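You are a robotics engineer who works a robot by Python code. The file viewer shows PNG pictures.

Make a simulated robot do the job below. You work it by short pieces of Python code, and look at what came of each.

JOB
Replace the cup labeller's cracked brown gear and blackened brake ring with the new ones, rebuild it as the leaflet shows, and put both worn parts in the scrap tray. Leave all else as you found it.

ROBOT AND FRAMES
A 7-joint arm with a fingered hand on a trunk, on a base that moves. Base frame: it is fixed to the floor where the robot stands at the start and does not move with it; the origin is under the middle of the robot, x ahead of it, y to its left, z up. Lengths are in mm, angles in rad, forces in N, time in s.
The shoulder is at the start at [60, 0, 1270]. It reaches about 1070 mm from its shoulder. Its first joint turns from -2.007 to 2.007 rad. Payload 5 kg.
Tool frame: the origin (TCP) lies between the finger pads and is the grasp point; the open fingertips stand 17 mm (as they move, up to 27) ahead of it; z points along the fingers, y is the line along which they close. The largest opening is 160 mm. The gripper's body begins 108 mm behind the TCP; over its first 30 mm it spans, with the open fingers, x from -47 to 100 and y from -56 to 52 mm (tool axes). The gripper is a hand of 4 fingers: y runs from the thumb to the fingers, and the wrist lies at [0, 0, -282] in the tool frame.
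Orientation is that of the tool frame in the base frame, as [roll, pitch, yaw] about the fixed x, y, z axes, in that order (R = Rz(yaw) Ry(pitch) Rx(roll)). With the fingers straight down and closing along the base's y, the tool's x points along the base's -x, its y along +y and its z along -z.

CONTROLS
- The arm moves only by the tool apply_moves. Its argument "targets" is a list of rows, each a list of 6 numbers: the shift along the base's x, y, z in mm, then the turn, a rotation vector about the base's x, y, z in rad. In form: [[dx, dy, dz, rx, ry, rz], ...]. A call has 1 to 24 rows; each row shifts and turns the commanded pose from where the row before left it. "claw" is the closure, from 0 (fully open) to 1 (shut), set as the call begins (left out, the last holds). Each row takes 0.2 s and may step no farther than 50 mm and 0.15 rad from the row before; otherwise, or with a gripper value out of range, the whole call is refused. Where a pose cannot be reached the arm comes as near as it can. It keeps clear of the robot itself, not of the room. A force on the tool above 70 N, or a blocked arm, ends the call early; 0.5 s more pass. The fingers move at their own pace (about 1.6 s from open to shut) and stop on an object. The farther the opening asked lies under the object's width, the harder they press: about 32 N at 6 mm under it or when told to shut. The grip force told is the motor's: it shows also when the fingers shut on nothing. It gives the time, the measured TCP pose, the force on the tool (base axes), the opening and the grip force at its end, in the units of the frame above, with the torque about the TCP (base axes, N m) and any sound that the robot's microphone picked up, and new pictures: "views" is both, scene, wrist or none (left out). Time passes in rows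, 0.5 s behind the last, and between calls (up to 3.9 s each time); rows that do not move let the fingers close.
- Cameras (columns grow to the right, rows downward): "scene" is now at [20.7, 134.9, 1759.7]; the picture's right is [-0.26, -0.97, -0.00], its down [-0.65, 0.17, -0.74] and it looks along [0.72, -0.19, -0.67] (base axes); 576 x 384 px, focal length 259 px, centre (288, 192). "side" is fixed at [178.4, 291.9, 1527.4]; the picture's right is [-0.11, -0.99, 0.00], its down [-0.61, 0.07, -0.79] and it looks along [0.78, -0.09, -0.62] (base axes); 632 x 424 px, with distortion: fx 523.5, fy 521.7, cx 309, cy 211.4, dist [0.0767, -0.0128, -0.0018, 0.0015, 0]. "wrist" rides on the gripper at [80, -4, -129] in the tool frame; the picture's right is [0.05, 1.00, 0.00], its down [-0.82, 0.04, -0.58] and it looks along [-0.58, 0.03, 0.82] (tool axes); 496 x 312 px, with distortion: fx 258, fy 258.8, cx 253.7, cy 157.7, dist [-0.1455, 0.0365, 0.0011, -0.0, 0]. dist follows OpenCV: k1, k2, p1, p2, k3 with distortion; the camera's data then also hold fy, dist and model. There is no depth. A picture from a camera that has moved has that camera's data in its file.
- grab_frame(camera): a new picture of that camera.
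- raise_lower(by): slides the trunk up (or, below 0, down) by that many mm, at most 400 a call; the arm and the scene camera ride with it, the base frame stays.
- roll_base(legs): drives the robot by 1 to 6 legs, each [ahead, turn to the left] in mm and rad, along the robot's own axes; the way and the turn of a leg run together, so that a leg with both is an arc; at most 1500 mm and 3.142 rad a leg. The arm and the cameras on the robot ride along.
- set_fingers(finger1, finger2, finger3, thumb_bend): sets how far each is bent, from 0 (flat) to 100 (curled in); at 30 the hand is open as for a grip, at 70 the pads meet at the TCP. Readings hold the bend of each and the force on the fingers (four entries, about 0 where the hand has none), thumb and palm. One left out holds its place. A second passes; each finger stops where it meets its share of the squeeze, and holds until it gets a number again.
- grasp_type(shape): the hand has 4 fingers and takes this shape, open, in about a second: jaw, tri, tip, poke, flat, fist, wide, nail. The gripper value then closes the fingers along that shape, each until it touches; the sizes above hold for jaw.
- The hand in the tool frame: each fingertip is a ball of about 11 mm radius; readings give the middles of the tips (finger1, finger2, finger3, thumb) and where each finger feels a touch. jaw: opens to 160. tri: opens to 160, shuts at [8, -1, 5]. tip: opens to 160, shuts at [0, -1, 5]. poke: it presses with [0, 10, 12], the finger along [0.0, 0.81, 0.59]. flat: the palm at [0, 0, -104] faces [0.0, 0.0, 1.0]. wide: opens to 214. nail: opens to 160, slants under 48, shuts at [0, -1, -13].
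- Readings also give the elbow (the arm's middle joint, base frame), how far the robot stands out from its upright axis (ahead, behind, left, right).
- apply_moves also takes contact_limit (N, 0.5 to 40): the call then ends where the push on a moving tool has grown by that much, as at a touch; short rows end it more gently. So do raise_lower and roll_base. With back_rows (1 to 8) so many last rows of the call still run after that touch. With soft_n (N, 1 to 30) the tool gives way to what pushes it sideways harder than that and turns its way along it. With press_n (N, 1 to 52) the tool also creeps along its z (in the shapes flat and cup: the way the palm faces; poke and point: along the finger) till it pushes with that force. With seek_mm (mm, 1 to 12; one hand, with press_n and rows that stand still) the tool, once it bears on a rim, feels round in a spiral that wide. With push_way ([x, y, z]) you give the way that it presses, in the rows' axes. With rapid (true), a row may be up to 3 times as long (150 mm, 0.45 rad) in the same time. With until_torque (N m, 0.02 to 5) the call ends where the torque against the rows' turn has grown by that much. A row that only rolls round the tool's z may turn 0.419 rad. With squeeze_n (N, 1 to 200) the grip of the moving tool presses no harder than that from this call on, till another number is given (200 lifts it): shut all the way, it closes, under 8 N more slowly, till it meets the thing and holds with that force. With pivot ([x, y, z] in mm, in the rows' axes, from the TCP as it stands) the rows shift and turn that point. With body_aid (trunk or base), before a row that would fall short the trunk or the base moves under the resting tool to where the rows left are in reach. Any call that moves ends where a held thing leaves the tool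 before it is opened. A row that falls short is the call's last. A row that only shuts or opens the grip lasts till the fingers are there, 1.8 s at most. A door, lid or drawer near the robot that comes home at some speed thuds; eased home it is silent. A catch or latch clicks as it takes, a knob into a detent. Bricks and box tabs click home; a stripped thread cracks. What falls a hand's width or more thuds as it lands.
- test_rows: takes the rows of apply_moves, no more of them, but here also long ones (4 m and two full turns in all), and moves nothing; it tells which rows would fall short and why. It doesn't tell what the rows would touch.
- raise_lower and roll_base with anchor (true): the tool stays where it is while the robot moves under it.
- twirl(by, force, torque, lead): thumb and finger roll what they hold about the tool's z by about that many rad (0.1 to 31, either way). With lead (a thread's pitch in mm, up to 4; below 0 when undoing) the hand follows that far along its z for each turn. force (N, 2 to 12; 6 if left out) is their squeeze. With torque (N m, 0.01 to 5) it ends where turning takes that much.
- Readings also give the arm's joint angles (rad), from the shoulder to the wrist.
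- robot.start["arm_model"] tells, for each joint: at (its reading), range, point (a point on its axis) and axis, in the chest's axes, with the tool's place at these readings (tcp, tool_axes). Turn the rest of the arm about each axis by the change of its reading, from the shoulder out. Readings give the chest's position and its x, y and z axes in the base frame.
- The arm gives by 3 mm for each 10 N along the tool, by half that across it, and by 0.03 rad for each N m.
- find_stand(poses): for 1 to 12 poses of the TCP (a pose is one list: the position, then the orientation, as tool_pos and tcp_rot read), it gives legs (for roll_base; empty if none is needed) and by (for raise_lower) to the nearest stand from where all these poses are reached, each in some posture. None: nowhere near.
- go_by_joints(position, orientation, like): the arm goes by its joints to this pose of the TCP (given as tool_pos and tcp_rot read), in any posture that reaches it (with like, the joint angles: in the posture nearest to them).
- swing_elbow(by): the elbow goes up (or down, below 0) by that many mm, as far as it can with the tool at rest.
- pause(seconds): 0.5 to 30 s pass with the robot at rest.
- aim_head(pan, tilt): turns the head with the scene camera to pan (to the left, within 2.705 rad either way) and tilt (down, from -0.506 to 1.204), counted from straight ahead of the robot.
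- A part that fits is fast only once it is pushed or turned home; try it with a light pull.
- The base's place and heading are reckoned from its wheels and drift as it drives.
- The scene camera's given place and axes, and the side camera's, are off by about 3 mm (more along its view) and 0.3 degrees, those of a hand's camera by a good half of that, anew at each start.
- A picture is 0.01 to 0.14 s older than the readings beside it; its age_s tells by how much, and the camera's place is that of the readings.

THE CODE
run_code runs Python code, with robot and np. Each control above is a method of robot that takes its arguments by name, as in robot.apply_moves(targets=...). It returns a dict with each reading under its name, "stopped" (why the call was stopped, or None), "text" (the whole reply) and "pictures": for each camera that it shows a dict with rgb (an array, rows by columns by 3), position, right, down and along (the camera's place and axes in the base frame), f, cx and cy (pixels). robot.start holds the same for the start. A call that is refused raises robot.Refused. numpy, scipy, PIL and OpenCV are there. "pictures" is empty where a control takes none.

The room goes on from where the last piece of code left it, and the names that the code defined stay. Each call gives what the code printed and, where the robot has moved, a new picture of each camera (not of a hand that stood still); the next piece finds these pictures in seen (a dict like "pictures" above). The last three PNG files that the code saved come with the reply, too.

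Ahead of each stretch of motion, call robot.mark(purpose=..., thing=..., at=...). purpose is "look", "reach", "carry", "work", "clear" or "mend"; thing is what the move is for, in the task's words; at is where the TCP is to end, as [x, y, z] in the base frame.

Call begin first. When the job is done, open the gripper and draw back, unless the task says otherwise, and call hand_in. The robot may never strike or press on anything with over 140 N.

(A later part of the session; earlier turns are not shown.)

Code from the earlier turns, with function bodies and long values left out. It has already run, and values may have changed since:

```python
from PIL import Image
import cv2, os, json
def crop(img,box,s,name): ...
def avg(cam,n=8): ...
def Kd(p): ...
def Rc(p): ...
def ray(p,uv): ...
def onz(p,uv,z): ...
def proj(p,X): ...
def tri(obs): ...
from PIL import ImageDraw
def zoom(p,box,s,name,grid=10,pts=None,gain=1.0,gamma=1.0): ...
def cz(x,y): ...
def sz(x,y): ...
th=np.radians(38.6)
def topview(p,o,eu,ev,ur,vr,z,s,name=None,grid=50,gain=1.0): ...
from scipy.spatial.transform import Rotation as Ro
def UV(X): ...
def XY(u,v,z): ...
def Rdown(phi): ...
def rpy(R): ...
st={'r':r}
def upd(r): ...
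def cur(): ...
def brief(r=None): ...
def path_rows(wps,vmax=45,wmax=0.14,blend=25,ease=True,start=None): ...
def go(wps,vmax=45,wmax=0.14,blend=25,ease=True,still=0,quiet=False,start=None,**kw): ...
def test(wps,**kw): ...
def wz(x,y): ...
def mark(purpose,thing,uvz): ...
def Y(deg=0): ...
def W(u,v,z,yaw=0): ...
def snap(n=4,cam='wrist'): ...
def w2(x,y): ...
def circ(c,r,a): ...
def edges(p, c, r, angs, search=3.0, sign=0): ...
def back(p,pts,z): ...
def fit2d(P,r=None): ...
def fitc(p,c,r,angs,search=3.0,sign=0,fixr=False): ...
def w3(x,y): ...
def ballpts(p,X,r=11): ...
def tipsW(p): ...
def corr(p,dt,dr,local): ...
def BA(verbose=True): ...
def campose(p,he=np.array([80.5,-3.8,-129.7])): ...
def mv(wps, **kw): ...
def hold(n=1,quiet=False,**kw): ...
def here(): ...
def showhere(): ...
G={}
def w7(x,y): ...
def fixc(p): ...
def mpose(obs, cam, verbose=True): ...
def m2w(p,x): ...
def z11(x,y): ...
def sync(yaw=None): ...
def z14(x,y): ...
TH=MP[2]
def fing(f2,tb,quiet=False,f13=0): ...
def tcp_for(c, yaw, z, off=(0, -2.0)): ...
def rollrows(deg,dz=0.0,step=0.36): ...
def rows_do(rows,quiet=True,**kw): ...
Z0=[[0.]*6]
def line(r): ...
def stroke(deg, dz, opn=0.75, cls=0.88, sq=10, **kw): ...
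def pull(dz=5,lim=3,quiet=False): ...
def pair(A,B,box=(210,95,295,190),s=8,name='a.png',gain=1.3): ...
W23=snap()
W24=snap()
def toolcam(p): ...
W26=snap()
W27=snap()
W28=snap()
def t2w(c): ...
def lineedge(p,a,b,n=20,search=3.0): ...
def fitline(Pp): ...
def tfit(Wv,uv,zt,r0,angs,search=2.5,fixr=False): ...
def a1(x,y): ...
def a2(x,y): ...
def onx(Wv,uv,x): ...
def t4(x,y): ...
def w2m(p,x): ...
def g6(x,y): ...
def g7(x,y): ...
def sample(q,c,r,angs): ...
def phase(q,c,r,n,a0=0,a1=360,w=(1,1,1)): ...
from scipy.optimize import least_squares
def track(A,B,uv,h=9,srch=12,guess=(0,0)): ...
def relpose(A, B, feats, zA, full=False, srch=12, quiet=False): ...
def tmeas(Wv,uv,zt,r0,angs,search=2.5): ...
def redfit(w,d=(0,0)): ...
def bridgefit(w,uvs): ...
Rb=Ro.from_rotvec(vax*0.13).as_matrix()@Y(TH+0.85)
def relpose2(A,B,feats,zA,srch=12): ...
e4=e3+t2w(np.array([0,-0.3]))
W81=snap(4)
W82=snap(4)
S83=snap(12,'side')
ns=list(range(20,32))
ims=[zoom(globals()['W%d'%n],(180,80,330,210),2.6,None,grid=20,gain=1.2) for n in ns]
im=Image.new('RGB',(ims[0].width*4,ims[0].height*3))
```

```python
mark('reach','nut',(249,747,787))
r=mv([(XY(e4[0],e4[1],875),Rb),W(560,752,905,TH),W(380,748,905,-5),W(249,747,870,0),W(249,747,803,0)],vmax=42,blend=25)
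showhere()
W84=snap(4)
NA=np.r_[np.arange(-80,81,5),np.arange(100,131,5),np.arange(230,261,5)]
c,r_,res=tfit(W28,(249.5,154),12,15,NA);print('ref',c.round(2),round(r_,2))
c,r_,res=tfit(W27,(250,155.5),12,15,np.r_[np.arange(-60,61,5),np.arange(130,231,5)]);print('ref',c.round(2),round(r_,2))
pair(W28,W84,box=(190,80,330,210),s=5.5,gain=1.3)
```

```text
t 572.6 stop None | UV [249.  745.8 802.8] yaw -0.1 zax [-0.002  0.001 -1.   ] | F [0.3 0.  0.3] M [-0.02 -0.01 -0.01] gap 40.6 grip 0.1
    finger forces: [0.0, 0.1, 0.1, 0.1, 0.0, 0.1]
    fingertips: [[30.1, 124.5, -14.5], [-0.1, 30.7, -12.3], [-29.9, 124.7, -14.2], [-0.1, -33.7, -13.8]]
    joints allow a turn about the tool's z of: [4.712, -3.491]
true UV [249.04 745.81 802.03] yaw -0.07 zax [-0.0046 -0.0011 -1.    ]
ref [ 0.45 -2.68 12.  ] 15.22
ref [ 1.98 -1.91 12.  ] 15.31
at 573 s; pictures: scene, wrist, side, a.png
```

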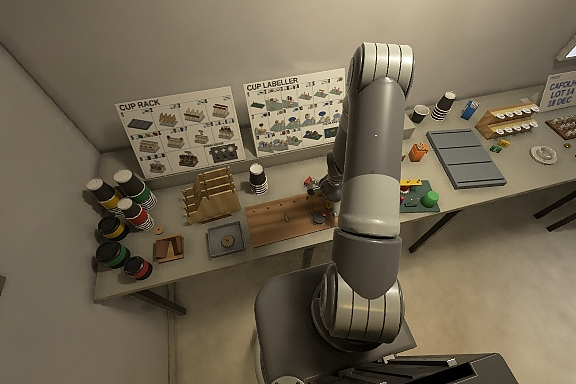

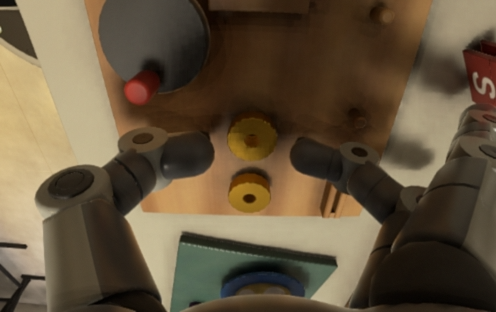

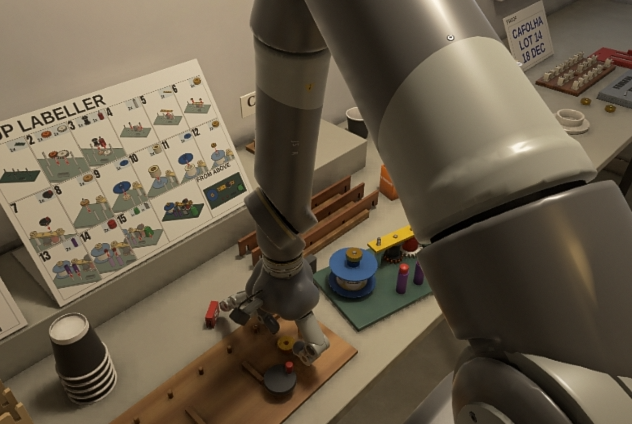

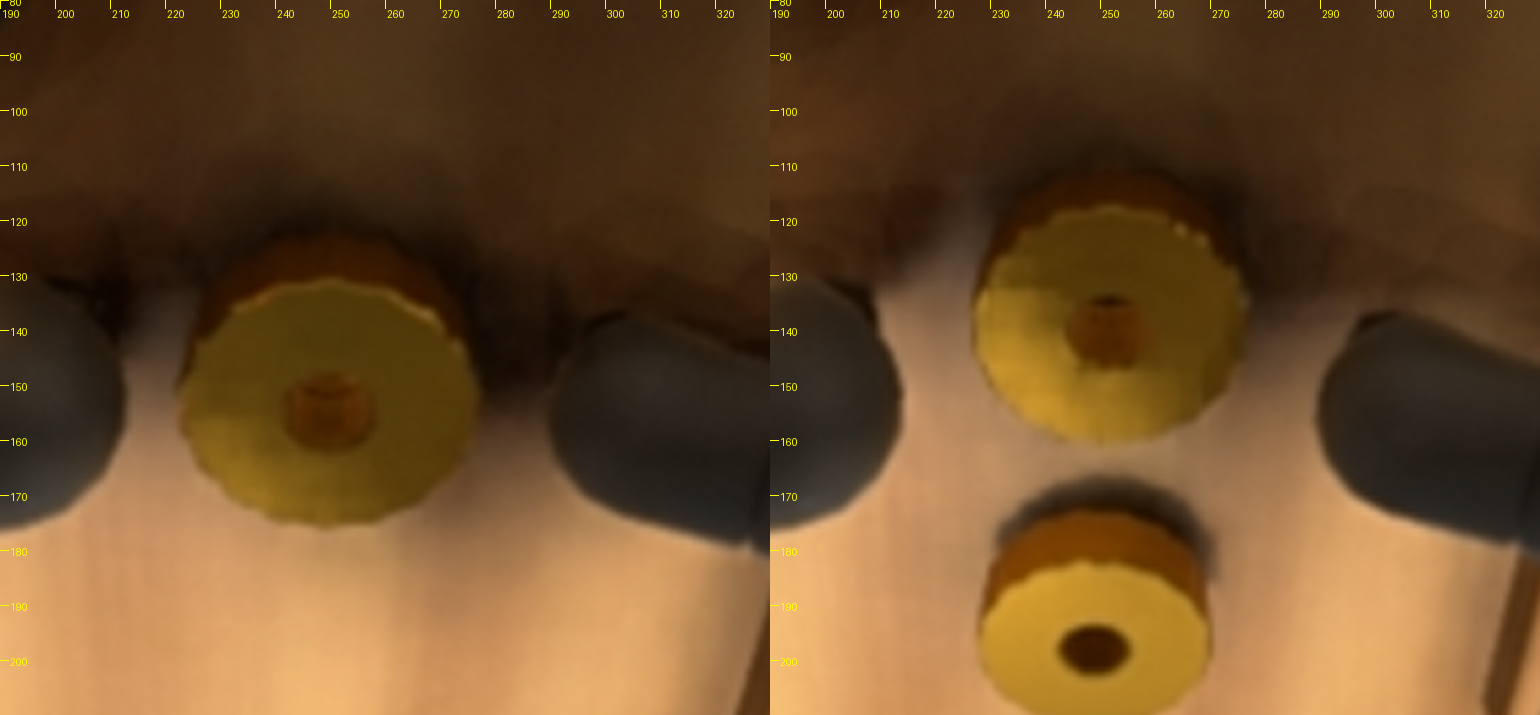

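```python
c,r_,res=tfit(W84,(251.5,140),-3,15,NA);print(c.round(2),round(r_,2))
c2_,r2,res=tfit(W84,(249,198),-3,15,np.arange(0,360,8));print('nutB',c2_.round(2),round(r2,2))
n=np.array([249,747])+t2w(c[:2]-np.array([2,-1.9]));print(n)
nB=np.array([249,747])+t2w(c2_[:2]-np.array([2,-1.9]));print(nB)
r=mv([W(n[0],n[1],796,0),W(n[0],n[1],788,0)],vmax=5,blend=2)
r=hold(3,claw=0.88,squeeze_n=10)
W85=snap(2)
mark('carry','nut',(509.6,764.9,853))
r=mv([W(n[0],n[1],803,0)],vmax=5)
W86=snap(3)
NG=np.r_[np.arange(-60,61,5),np.arange(130,231,5)]
for w in (W24,W26,W85,W86):
    c,r_,res=tfit(w,(250.5,155.5),12,15,NG);print(c.round(2),round(r_,2))
pair(W24,W86,box=(200,100,300,200),s=7,gain=1.3)
```

```text
[ 0.27 -1.73 -3.  ] 15.17
nutB [48.23 -1.3  -3.  ] 14.89
[247.26815001 747.17360836]
[295.23187891 747.59585989]
t 574.1 stop None | UV [246.7 745.6 788.6] yaw -0.1 zax [ 0.     0.003 -1.   ] | F [-0.3 -0.8  0.5] M [ 0.01 -0.02 -0.01] gap 40.6 grip 0.1
    finger forces: [0.0, 0.0, 0.0, 0.0, 0.0, 0.0]
    fingertips: [[30.1, 124.5, -14.5], [-0.1, 30.7, -12.3], [-29.9, 124.7, -14.2], [-0.1, -33.7, -13.8]]
    joints allow a turn about the tool's z of: [4.712, -3.491]
t 576.0 stop None | UV [246.7 746.2 788.6] yaw -0.1 zax [ 0.001  0.003 -1.   ] | F [-0.5 -0.5  0.8] M [ 0.1  -0.02  0.03] gap 24.3 grip 10.1
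    mean force: [0.0, -0.07, 0.05]
    finger forces: [0.6, 7.6, 0.6, 0.0, 7.7, 0.0]
    fingertips: [[30.0, 107.6, -0.7], [0.1, 21.3, -12.2], [-29.9, 105.7, -0.4], [-0.4, -25.8, -15.2]]
    touch: [[30.3, 107.2, 8.7], [-1.1, 13.1, -12.7], [-30.1, 106.4, 9.2], [-0.3, -16.5, -14.8]]
    joints allow a turn about the tool's z of: [4.712, -3.491]
t 577.2 stop None | UV [248.1 746.  804.1] yaw -0.1 zax [ 0.     0.003 -1.   ] | F [-0.5 -0.1 -0.7] M [-0.04  0.02  0.03] gap 24.3 grip 10.1
    finger forces: [0.1, 7.6, 0.0, 0.0, 7.7, 0.0]
    fingertips: [[30.8, 108.2, -0.7], [0.1, 21.3, -12.2], [-30.1, 96.6, 4.0], [-0.4, -25.8, -15.2]]
    touch: [-, [-1.0, 13.5, -11.5], -, [-0.2, -15.7, -13.5]]
    joints allow a turn about the tool's z of: [4.712, -3.491]
[ 1.93 -1.81 12.  ] 14.86
[ 1.99 -1.97 12.  ] 15.26
[ 2.59 -2.82 12.  ] 15.34
[ 2.6  -2.58 12.  ] 15.62
at 577 s; pictures: scene, wrist, side, a.png
```

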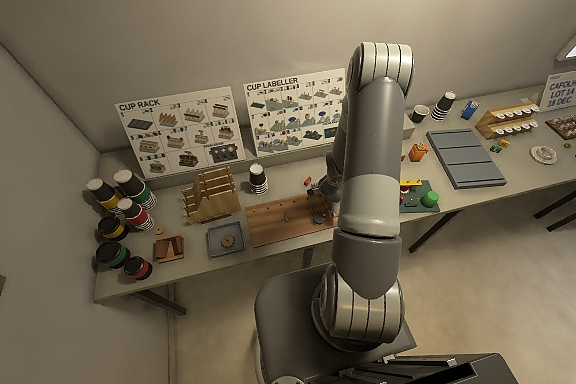

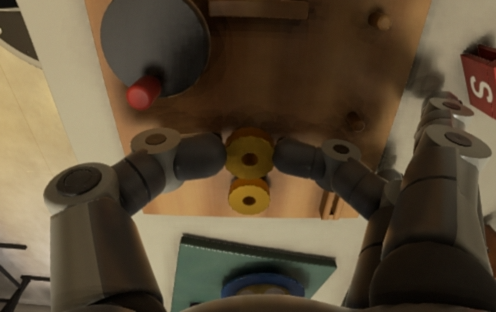

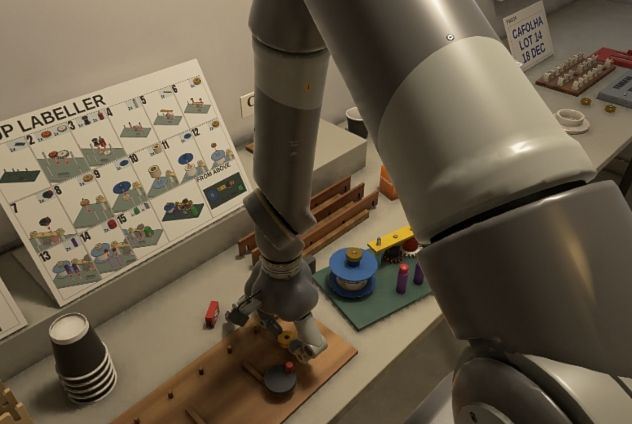

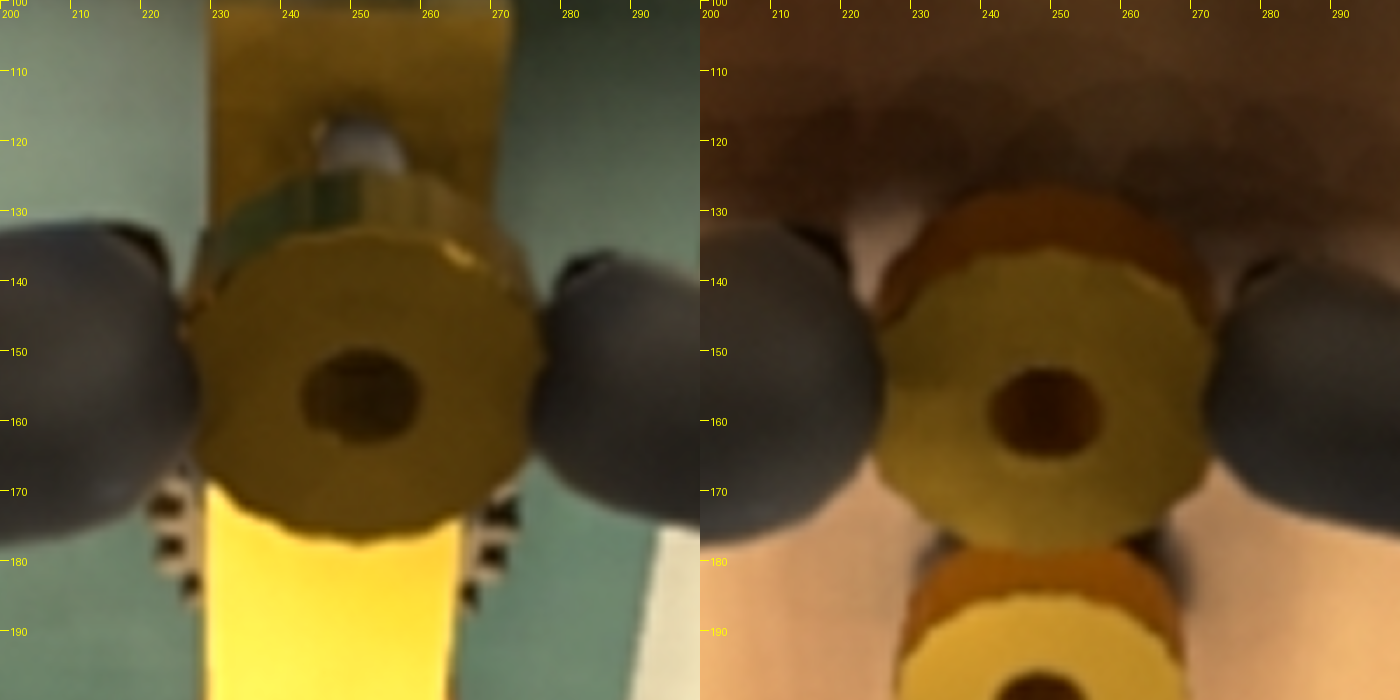

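```python
yA=TH+48
cA=np.array([509.6,764.9]);cA=cA+UV(Y(yA)@Y(0).T@XY(-0.8,0.9,0))[:2]
r=mv([W(n[0]+4,n[1],902,0),W(cA[0],cA[1],902,yA),W(cA[0],cA[1],868,yA)],vmax=38,blend=22)
showhere()
W87=snap(5)
a=zoom(W23,(0,0,496,312),1.6,None,grid=50,gain=1.3);b_=zoom(W87,(0,0,496,312),1.6,None,grid=50,gain=1.3)
im=Image.new('RGB',(a.width*2,a.height));im.paste(a,(0,0));im.paste(b_,(a.width,0));im.save('b.png')
pair(W23,W87,box=(170,70,310,210),s=5.5,gain=1.5)
```

```text
t 579.9 stop None | UV [508.3 764.4 867.8] yaw 35.1 zax [ 0.003  0.003 -1.   ] | F [ 0.4  0.5 -0.8] M [ 0.02 -0.02  0.02] gap 24.2 grip 10.3
    finger forces: [0.1, 7.5, 0.1, 0.0, 7.6, 0.0]
    fingertips: [[30.8, 108.2, -0.7], [0.1, 21.3, -12.2], [-30.1, 96.6, 4.0], [-0.4, -25.8, -15.2]]
    touch: [-, [-1.2, 12.9, -12.0], -, [-0.4, -15.9, -13.4]]
    joints allow a turn about the tool's z of: [5.585, -1.92]
true UV [509.02 764.17 867.2 ] yaw 34.96 zax [ 2.0e-04  3.7e-03 -1.0e+00]
at 580 s; pictures: scene, wrist, side, b.png, a.png
```

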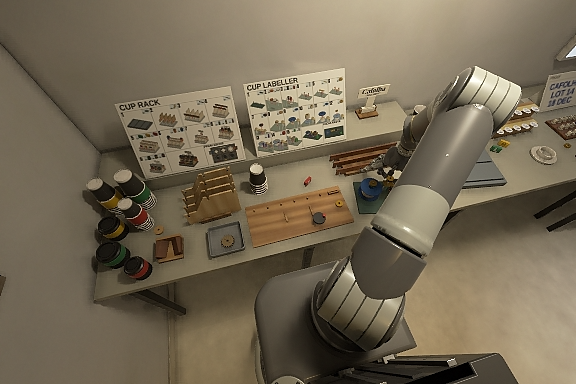

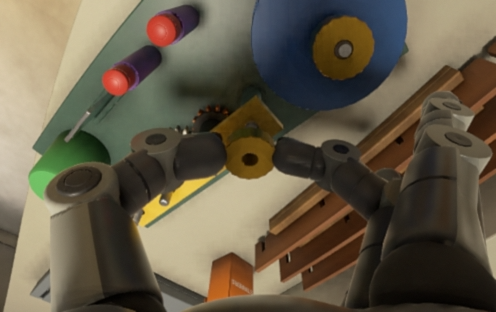

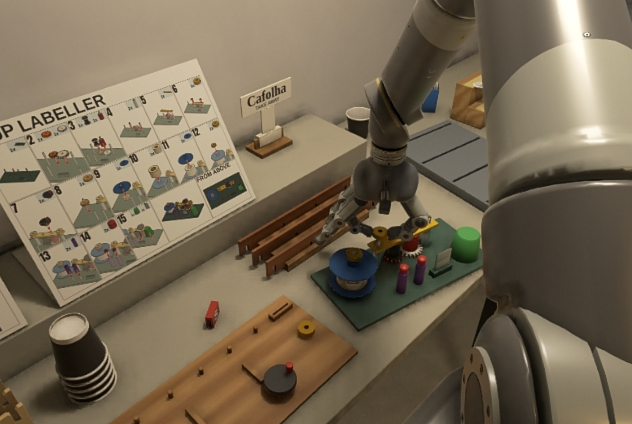

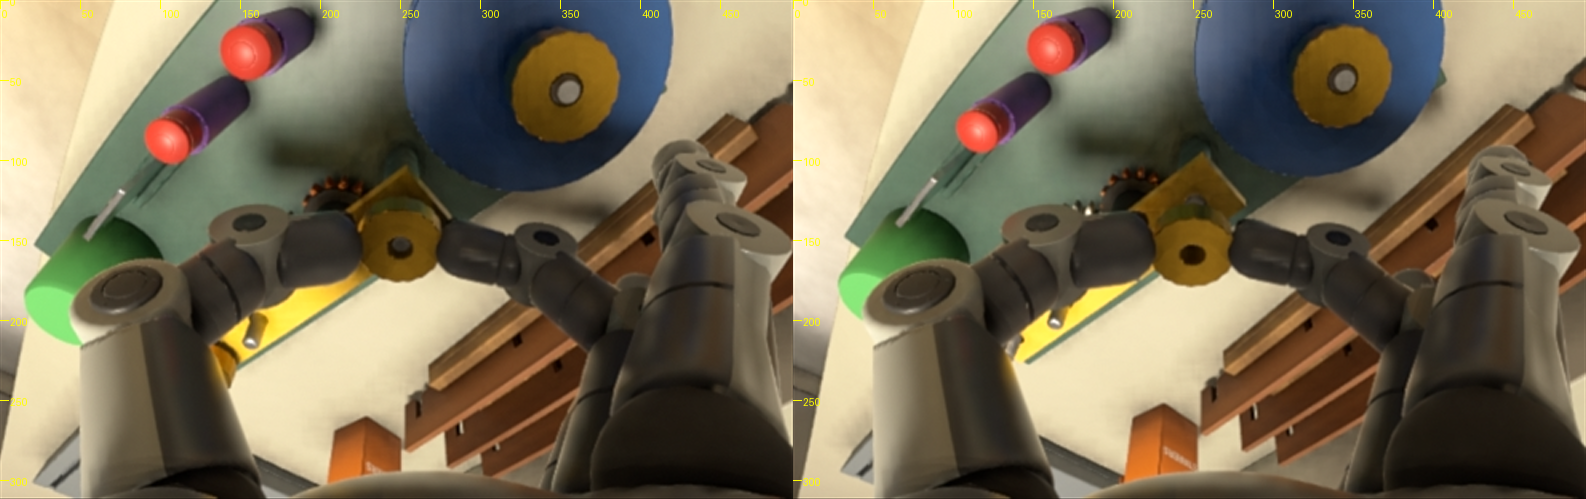

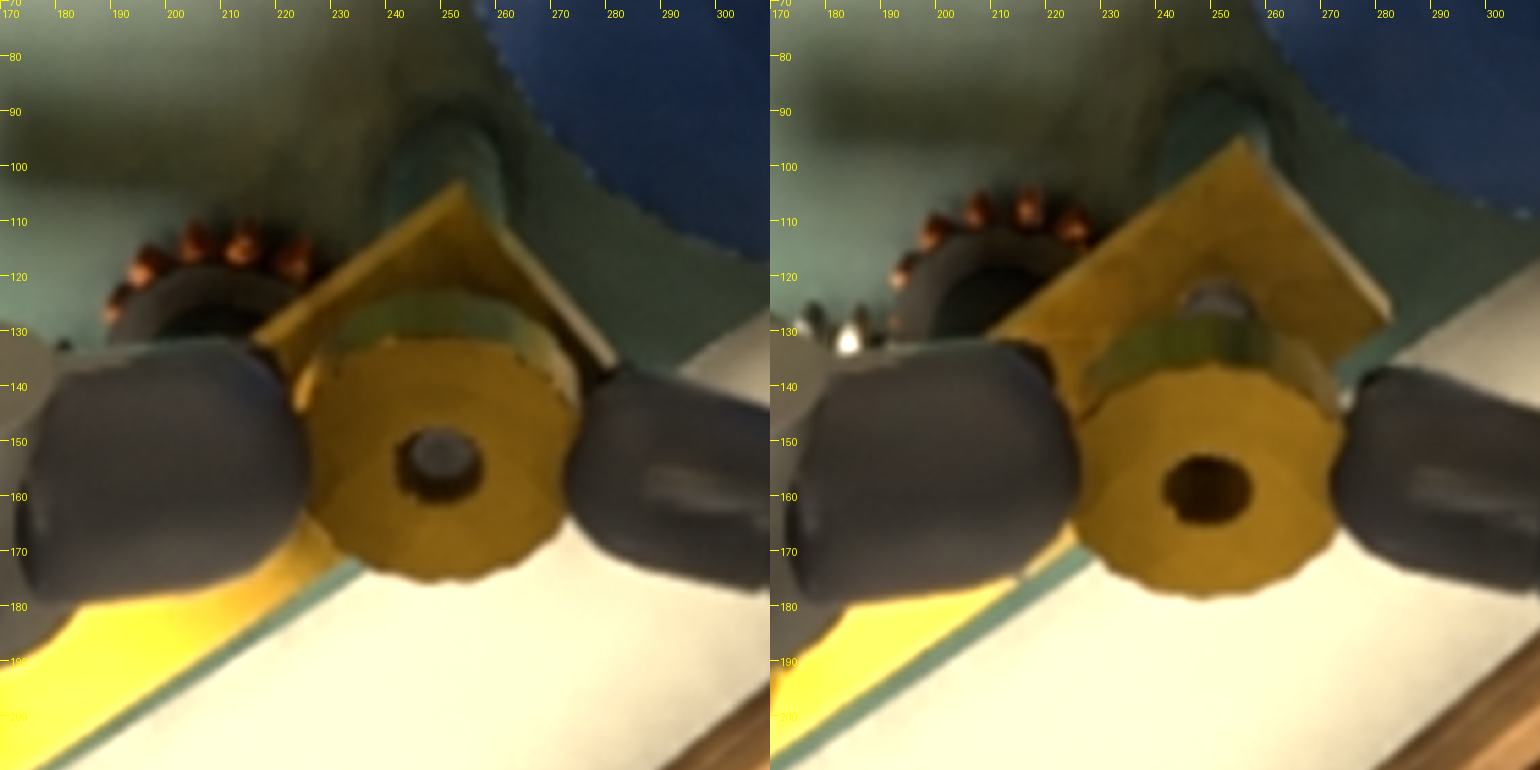

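```python
F23=[(354,57,871,12),(156,33,854,19),(105,88,854,18),(56,148,847,7),(22,152,792,7),(156,214,862,6),(228,261,860,9),(263,254,815,8)]
s=relpose(W23,W87,F23,852.8,srch=16)
T=relpose2(W23,W87,F23,852.8,srch=16)
q=toolcam(W23)
st23=UV(onz(q,(250,152.3),862.4-852.8));print('stud W23',st23.round(2))
for w,uv in ((W23,(249.8,154.5)),(W87,(249.3,159))):
    c,r_,res=tfit(w,uv,12,15,NG);c3,r3,res=tfit(w,uv,12,4.5,np.r_[np.arange(-100,101,10)],search=1);print(c.round(2),round(r_,2),c3.round(2),round(r3,2))
print('stud now',T(st23).round(2))
```

```text
(354, 57) -> [343.29  50.19] 0.88
   (156, 33) -> [162.19  30.77] 0.95
   (105, 88) -> [114.83  81.87] 0.97
   (56, 148) -> [ 68.16 140.06] 0.96
   (22, 152) -> [ 32.79 146.83] 0.99
   (156, 214) -> [163.15 201.84] 0.95
   (228, 261) -> [230.69 252.84] 1.0
   (263, 254) -> [264.72 244.67] 0.96
scene shift (tool UV) [  0.32   0.06 -12.35] rot mrad [11.9] res 3.84
8 shift [  0.25  -0.11 -11.77] rot [ 9.8 -4.8 12.2] res 2.98
stud W23 [ 0.85 -2.36  9.6 ]
[ 0.73 -2.54 12.  ] 14.95 [ 1.11 -2.39 12.  ] 4.39
[ 3.66 -2.63 12.  ] 14.36 [ 3.8  -2.45 12.  ] 4.44
stud now [ 1.08 -2.55 -2.19]
at 580 s; pictures: none, as the robot has not moved
```

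```python
def relpose3(A,B,feats,zA,srch=16,quiet=False,x0=None,tiltw=0.25):
    q=toolcam(A);gb=cv2.cvtColor(np.asarray(B['rgb'],np.float32),cv2.COLOR_RGB2GRAY);ga=cv2.cvtColor(np.asarray(A['rgb'],np.float32),cv2.COLOR_RGB2GRAY)
    X=np.array([onz(q,(u,v),z-zA) for u,v,z,h in feats])
    def Tx(x,P):
        return P@Ro.from_rotvec(XY(*x[3:6])*1e-3).as_matrix().T+XY(*x[:3])
    def solve(U,ok,x):
        f=lambda x: np.r_[(proj(q,Tx(x,X[ok]))-U[ok]).ravel(),x[3:5]*tiltw*0.2]
        return least_squares(f,x,loss='soft_l1',f_scale=0.5)
    if x0 is None:
        ms=[track(A,B,(u,v),h,srch) for u,v,z,h in feats];U=np.array([m[0] for m in ms]);ok=np.array([m[1]>0.7 for m in ms])
        x=solve(U,ok,np.zeros(6)).x
    else: x=np.array(x0,float)
    for it in range(3):
        U=[];sc=[]
        for (u,v,z,h),P in zip(feats,X):
            d=3;Pp=np.array([P,onz(q,(u+d,v),z-zA),onz(q,(u,v+d),z-zA)]);pb=proj(q,Tx(x,Pp));J=np.c_[pb[1]-pb[0],pb[2]-pb[0]]/d
            m=5;n=h+m;M=np.c_[J,pb[0]-J@np.array([n,n])]
            S=cv2.warpAffine(gb,M,(2*n+1,2*n+1),flags=cv2.INTER_CUBIC|cv2.WARP_INVERSE_MAP,borderMode=cv2.BORDER_REPLICATE)
            Tm=cv2.getRectSubPix(ga,(2*h+1,2*h+1),(float(u),float(v)))
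            mm=cv2.matchTemplate(S,Tm,cv2.TM_CCOEFF_NORMED);_,mx,_,(i,j)=cv2.minMaxLoc(mm);dx=dy=0
            if 0<i<2*m: dx=0.5*(mm[j,i-1]-mm[j,i+1])/(mm[j,i-1]-2*mm[j,i]+mm[j,i+1])
            if 0<j<2*m: dy=0.5*(mm[j-1,i]-mm[j+1,i])/(mm[j-1,i]-2*mm[j,i]+mm[j+1,i])
            U.append(pb[0]+J@np.array([i-m+dx,j-m+dy]));sc.append(mx)
        U=np.array(U);ok=np.array(sc)>0.75;x=solve(U,ok,x).x
    res=(proj(q,Tx(x,X))-U)
    if not quiet: print('shift',x[:3].round(2),'rot',x[3:].round(1),'res',np.abs(res).max(1).round(1),'score',np.round(sc,2))
    return lambda p: UV(Tx(x,XY(*p)))
T=relpose3(W23,W87,F23,852.8)
print('stud now',T(st23).round(2))
q=toolcam(W87)
c,r_,res=tfit(W87,(251,127),847.3-866.3,4.5,np.arange(120,241,8),search=1.5,fixr=True);print('hole in bridge',c.round(2))
```

```text
shift [  0.34  -0.02 -12.67] rot [ 4.5 -1.8 11.3] res [0.2 0.3 0.1 0.2 0.4 1.  3.9 0.1] score [0.98 0.98 0.99 0.95 0.99 0.95 1.   0.96]
stud now [ 1.2  -2.41 -3.08]
hole in bridge [ -0.26  -2.32 -19.  ]
at 580 s; pictures: none, as the robot has not moved
```

```python
e1=cA+t2w(np.array([-2.3,0.1]))
r=mv([W(e1[0],e1[1],866,yA)],vmax=2,quiet=True)
W88=snap(4)
T=relpose3(W23,W88,F23,852.8);sn=T(st23);print('stud now',sn.round(2))
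c3,r3,res=tfit(W88,(249.3,159),12,4.5,np.r_[np.arange(-100,101,10)],search=1);print('nut',c3.round(2))
```

```text
shift [  3.29  -0.13 -11.84] rot [-0.1  1.6 10.6] res [0.1 0.1 0.2 0.3 0.2 1.  2.8 0.2] score [0.97 0.99 0.98 0.96 0.99 0.96 1.   0.98]
stud now [ 4.18 -2.48 -2.24]
nut [ 3.74 -2.44 12.  ]
at 581 s; pictures: scene, wrist, side
```

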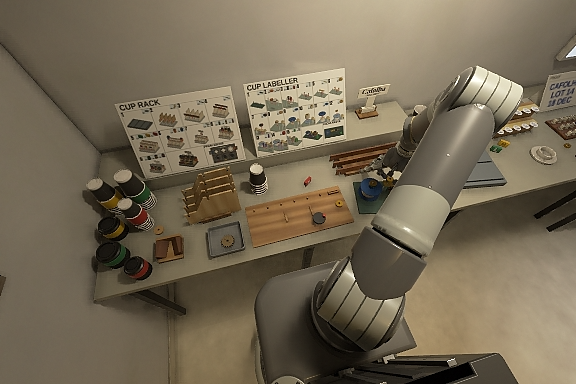

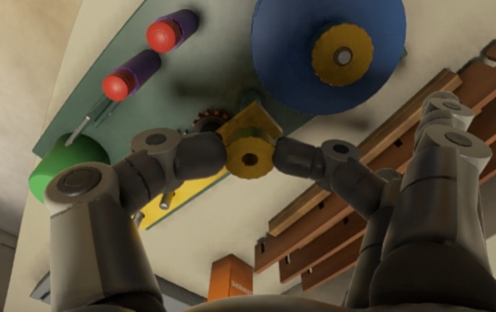

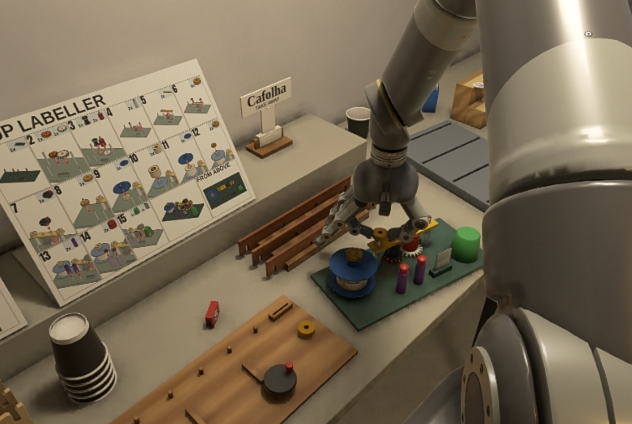

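```python
e2=e1+t2w(np.array([0.3,0]))
r=mv([W(e2[0],e2[1],849,yA)],vmax=2,contact_limit=3.5,ease=True)
W89=snap(4);showhere()
T=relpose3(W23,W89,F23,852.8);sn=T(st23);print('stud now',sn.round(2))
pair(W23,W89,box=(200,100,300,200),s=7,gain=1.5)
```

```text
t 582.3 stop stopped in row 5: the force on the tool changed by as much as was asked; the commanded pose now lies on the row's line, as far along as the tool got | UV [505.6 764.  862.5] yaw 35.0 zax [ 0.007  0.002 -1.   ] | F [ 0.4 -0.7  1.7] M [-0.    0.01  0.01] gap 24.3 grip 9.7
    finger forces: [0.1, 8.7, 0.0, 0.0, 8.7, 0.1]
    fingertips: [[30.8, 108.2, -0.7], [0.5, 20.3, -13.2], [-30.2, 94.5, 4.1], [0.7, -26.3, -13.8]]
    touch: [-, [-1.8, 12.7, -12.7], -, [1.0, -17.3, -14.6]]
    joints allow a turn about the tool's z of: [5.585, -1.92]
    stopped in row 5: the force on the tool changed by as much as was asked; the commanded pose now lies on the row's line, as far along as the tool got
true UV [506.82 763.74 863.88] yaw 34.96 zax [-4.0e-04  6.1e-03 -1.0e+00]
shift [ 3.45  0.33 -8.62] rot [-1.3  3.  10.4] res [0.1 0.3 0.1 0.1 0.1 0.9 1.8 0.3] score [0.96 0.98 0.98 0.98 1.   0.97 1.   0.96]
stud now [ 4.36 -2.01  0.98]
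at 582 s; pictures: scene, wrist, side, a.png
```

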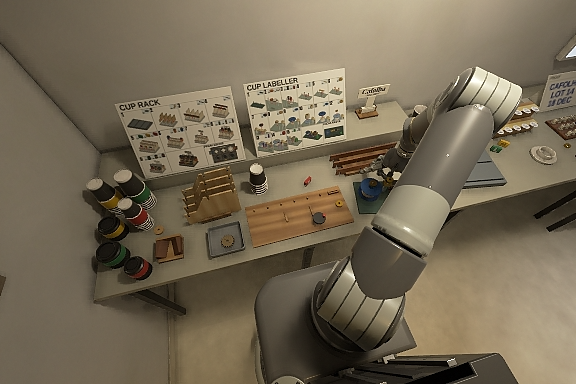

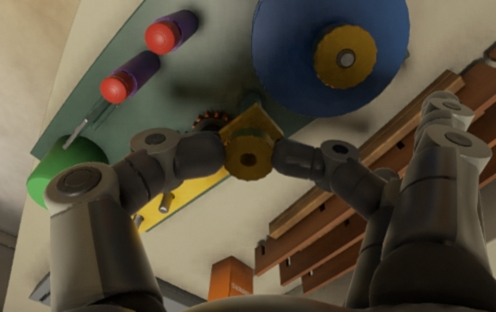

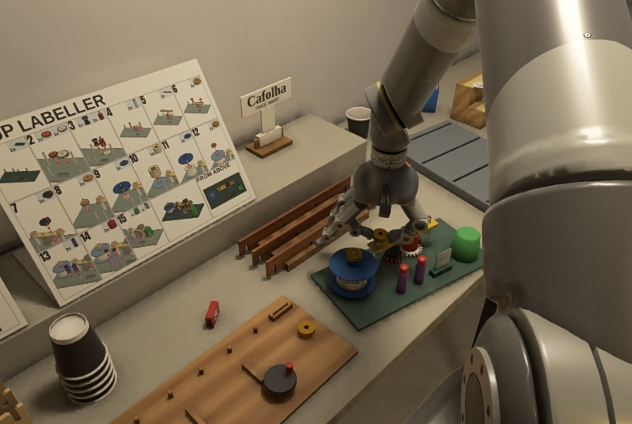

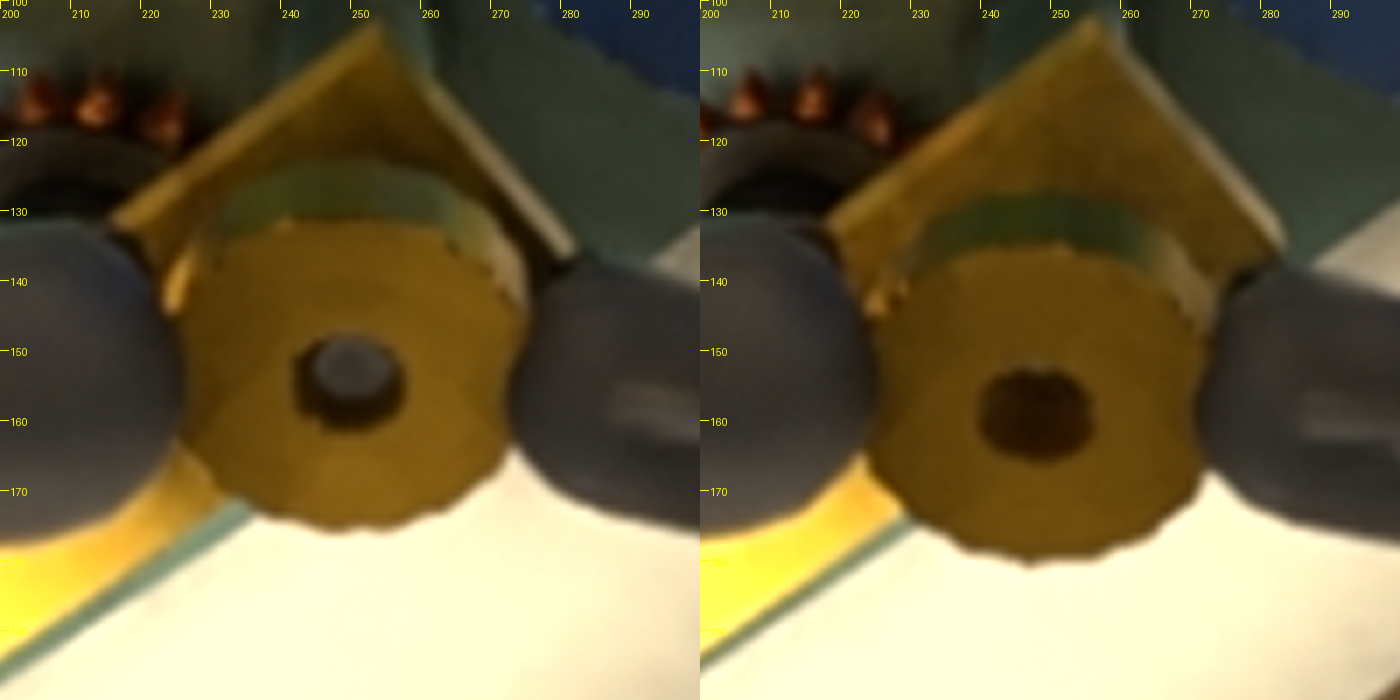

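```python
c3,r3,res=tfit(W89,(248,159.5),12,4.5,np.r_[np.arange(-100,101,10)],search=1);print('nut hole',c3.round(2),r3)
c4,r4,res=tfit(W89,(248,159.5),12,15,NG,search=1.5);print('nut top',c4.round(2),r4)
for w,uv in ((W23,(250,144)),(W88,(249.5,148)),(W89,(248.5,148))):
    c5,r5,res=tfit(w,uv,0,15,np.arange(130,231,5),search=2,fixr=True);print('nut bottom',c5.round(2),np.abs(res).max().round(2))
```

```text
nut hole [ 4.08 -3.31 12.  ] 4.53537196836146
nut top [ 3.7  -3.08 12.  ] 15.30231016558204
nut bottom [ 2.03 -2.36  0.  ] 0.18
nut bottom [ 4.66 -2.47  0.  ] 0.13
nut bottom [ 5.13 -2.89  0.  ] 0.17
at 582 s; pictures: none, as the robot has not moved
```

```python
st['cmd']=(XY(e2[0],e2[1],862.3),Y(yA))
e3=e2+t2w(np.array([0.4,1.0]))
r=mv([W(e3[0],e3[1],862.3,yA),W(e3[0],e3[1],849,yA)],vmax=1.5,contact_limit=3.5,ease=False,blend=0)
W90=snap(4);showhere()
T=relpose3(W23,W90,F23,852.8);sn=T(st23);print('stud now',sn.round(2))
pair(W23,W90,box=(200,100,300,200),s=7,gain=1.5)
```

```text
t 584.8 stop stopped in row 10: the force on the tool changed by as much as was asked; the commanded pose now lies on the row's line, as far along as the tool got | UV [506.8 764.5 854.2] yaw 35.0 zax [ 0.005  0.002 -1.   ] | F [1.2 1.  0.5] M [0.   0.02 0.04] gap 24.2 grip 10.2
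    finger forces: [0.0, 9.1, 0.1, 0.0, 9.0, 0.1]
    fingertips: [[30.8, 108.2, -0.7], [0.1, 20.9, -13.2], [-30.2, 94.5, 4.1], [0.5, -26.3, -15.3]]
    touch: [-, [-0.6, 13.4, -13.0], -, [-0.2, -16.2, -14.9]]
    joints allow a turn about the tool's z of: [5.585, -1.92]
    stopped in row 10: the force on the tool changed by as much as was asked; the commanded pose now lies on the row's line, as far along as the tool got
true UV [508.36 764.58 851.25] yaw 35.01 zax [ 7.0e-04  4.2e-03 -1.0e+00]
shift [ 1.95 -0.51  1.33] rot [-5.5  8.6 11.3] res [0.3 0.3 0.2 0.1 0.1 0.7 0.7 0.1] score [0.97 0.98 0.99 0.96 1.   0.96 1.   0.97]
stud now [ 2.91 -2.81 10.93]
at 585 s; pictures: scene, wrist, side, a.png
```

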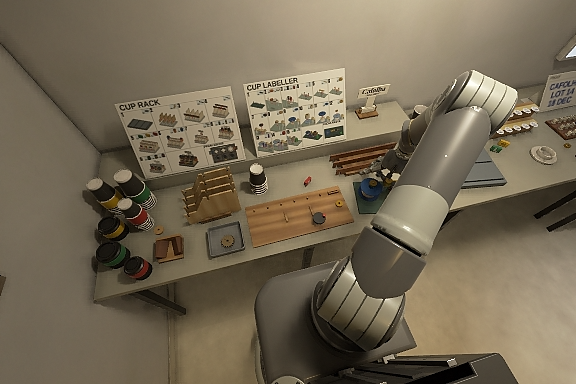

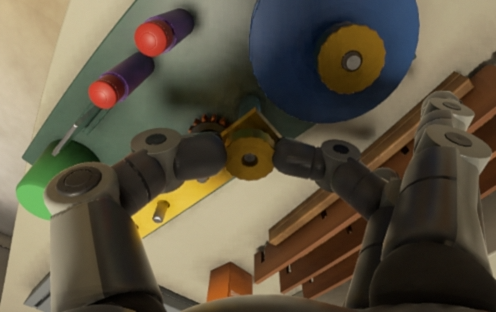

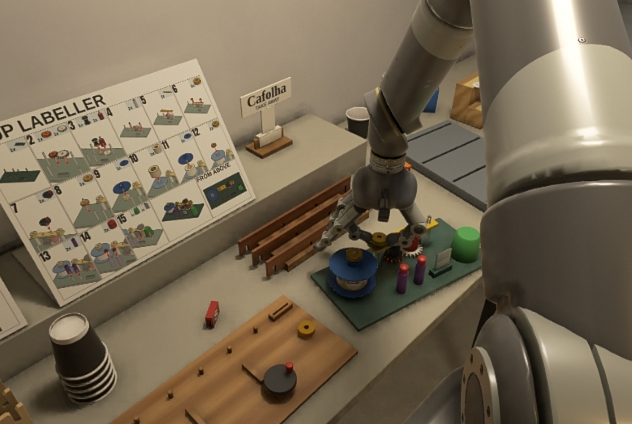

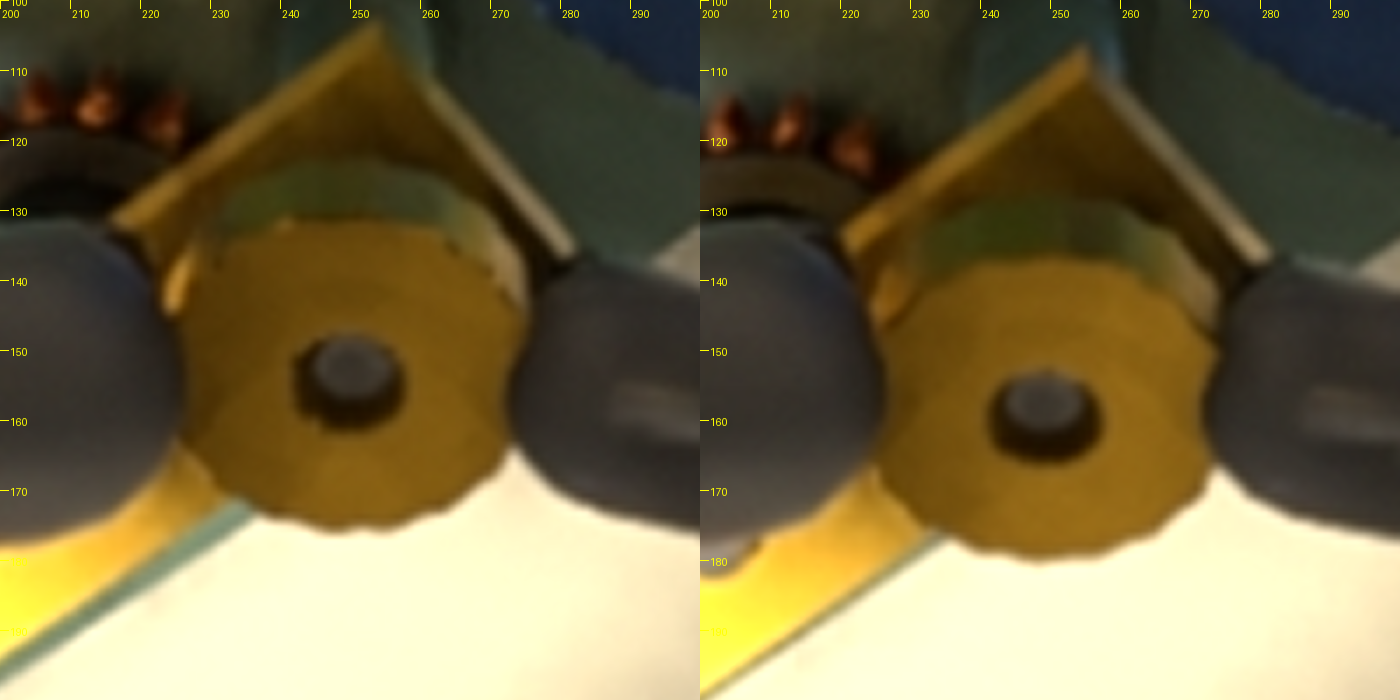

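```python
st['cmd']=(XY(e3[0],e3[1],852.3),Y(yA))
SA=e3+t2w(np.array([1.3,-1.4]));print(e3,SA)
def arcw(S,p0,y0,deg,z0,z1,n=4):
    out=[]
    for i in range(1,n+1):
        a=np.radians(deg*i/n);d=p0-S;p=S+np.array([np.cos(a)*d[0]-np.sin(a)*d[1],np.sin(a)*d[0]+np.cos(a)*d[1]])
        out.append(W(p[0],p[1],z0+(z1-z0)*i/n,y0+deg*i/n))
    return out
mark('work','nut',(SA[0],SA[1],848))
r=mv(arcw(SA,e3,yA,-97,852.3,851.3),vmax=10,wmax=0.145,blend=0,until_torque=0.15)
W91=snap(3);showhere()
pair(W90,W91,box=(200,100,300,200),s=7,gain=1.5)
```

```text
[506.48630797 765.1547979 ] [508.35510002 764.75778873]
t 587.8 stop None | UV [509.4 767.3 852.8] yaw -62.1 zax [ 0.002  0.    -1.   ] | F [3.4 2.9 0.1] M [-0.03  0.01  0.03] gap 24.6 grip 9.7
    finger forces: [0.1, 10.3, 0.0, 0.0, 6.5, 0.0]
    fingertips: [[30.8, 108.2, -0.7], [-0.1, 22.6, -12.0], [-30.2, 94.5, 4.1], [0.5, -26.3, -15.3]]
    touch: [-, [-0.4, 14.3, -12.2], -, [-0.3, -15.6, -13.9]]
    joints allow a turn about the tool's z of: [3.84, -3.665]
true UV [509.08 767.65 852.34] yaw -62.05 zax [ 7.0e-04  1.3e-03 -1.0e+00]
at 588 s; pictures: scene, wrist, side, a.png
```

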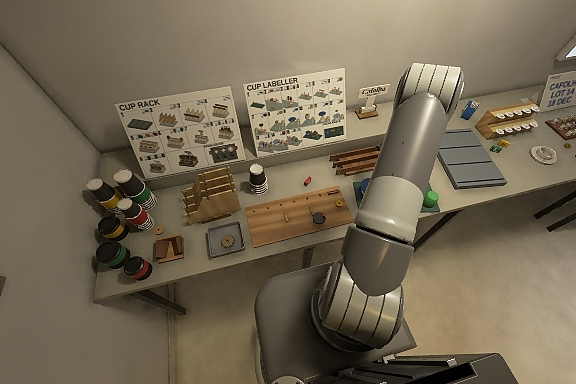

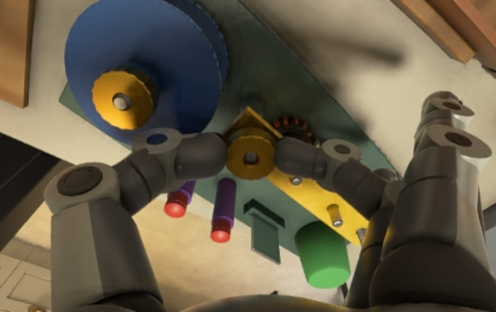

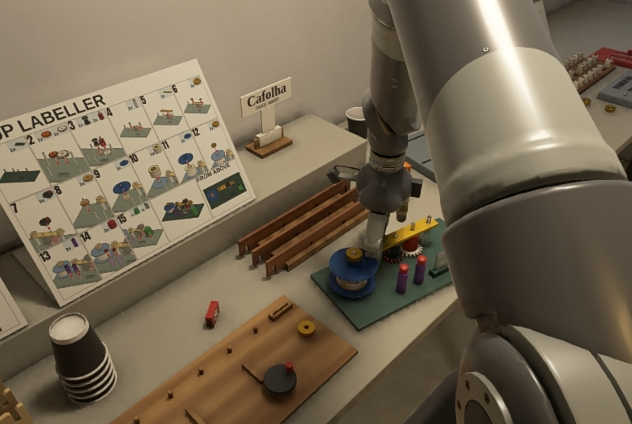

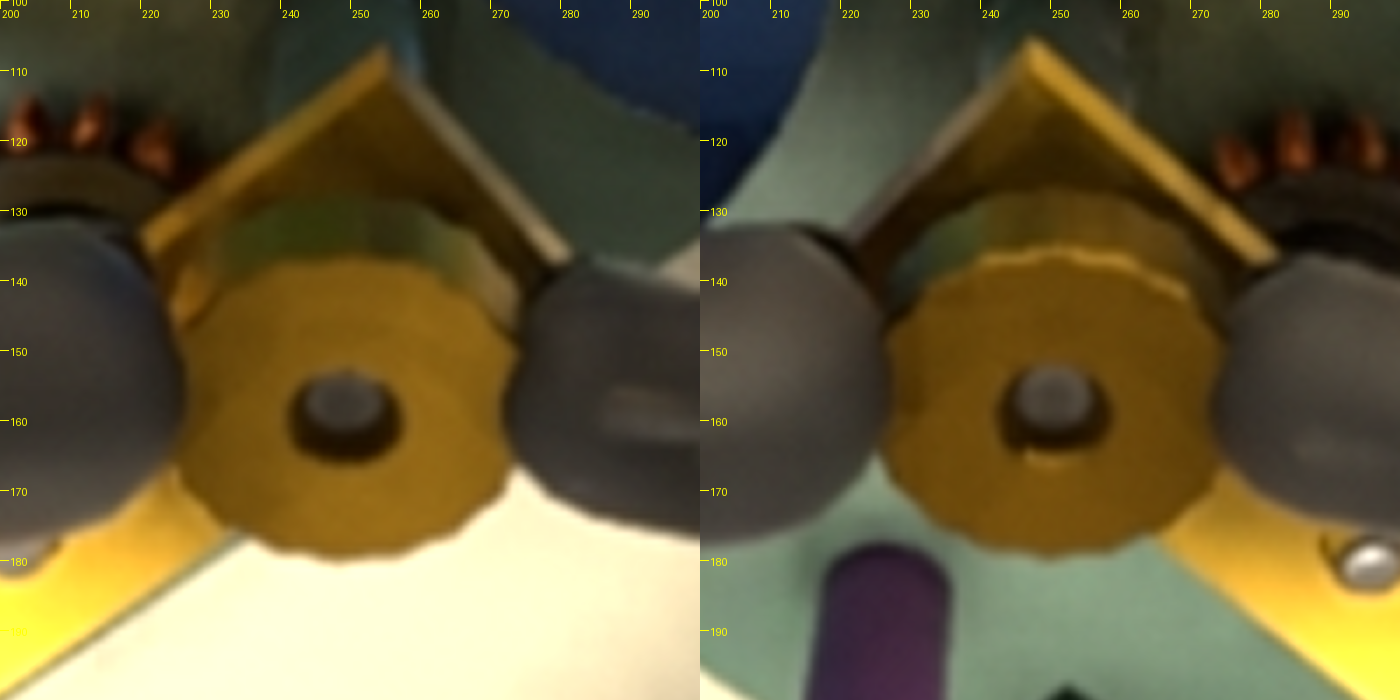

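```python
def stroke2(deg,S,z,opn=0.76,cls=0.88,sq=10,back=None,**kw):
    p,R=st['cmd'];d=XY(S[0],S[1],z)-p
    r=rows_do(Z0+rollrows(-(deg if back is None else back))+[[float(d[0]),float(d[1]),float(d[2]),0,0,0]],claw=opn)
    if r['stopped']: return r
    r=rows_do(Z0+rollrows(deg),claw=cls,squeeze_n=sq,**kw);line(r)
    return r
def nutview(w):
    # hole centre and stud top in the picture
    c,r_,res=tfit(w,(250.5,156),12,15,NG,search=3);q=toolcam(w);hp=proj(q,XY(*c))[0]
    return c,hp
SA=np.array([508.9,765.2]);z=852.0;NV=[]
for i in range(4):
    z-=0.33
    r=stroke2(-97,SA,z,until_torque=0.15)
    w=snap(2);NV.append(w);print(nutview(w))
    if r['stopped']: break
def strip(ws,box=(220,120,282,190),s=5,name='a.png',gain=1.5):
    ims=[zoom(w,box,s,None,grid=10,gain=gain) for w in ws]
    im=Image.new('RGB',(ims[0].width*len(ims),ims[0].height))
    for i,a in enumerate(ims): im.paste(a,(i*a.width,0))
    im.save(name)
strip([W91]+NV)
```

```text
t 593.4 UV [510.8 766.5 853. ] F [ 0.8  4.6 -0.2] Mz 0.03 gap 24.1 touch [None, [-0.5, 13.8, -11.6], None, [-0.1, -15.5, -13.7]] []
(array([ 3.08166738, -1.60005968, 12.        ]), array([251.13748267, 158.0894917 ]))
  t 598.7 UV [508.7 765.  852.8] F [ 1.7  4.4 -0.2] Mz -0.01 gap 24.3 touch [None, [0.0, 13.8, -12.1], None, [-0.3, -15.7, -15.0]] []
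(array([ 2.7396316 , -1.48101791, 12.        ]), array([251.3784687 , 157.59679954]))
  t 604.9 UV [509.4 766.  852.6] F [ 0.8  4.7 -0.1] Mz 0.03 gap 23.9 touch [None, [0.1, 15.1, -12.1], None, [-0.2, -15.3, -13.4]] []
(array([ 2.49359976, -1.50083041, 12.        ]), array([251.3631988 , 157.23361253]))
  t 610.5 UV [509.8 766.2 850.5] F [2.5 4.4 0. ] Mz 0.05 gap 24.2 touch [None, [-0.1, 14.4, -11.5], None, [0.3, -15.5, -13.4]] []
(array([ 2.9241869 , -1.54238754, 12.        ]), array([251.25348037, 157.86302534]))
at 610 s; pictures: scene, wrist, side, a.png
```

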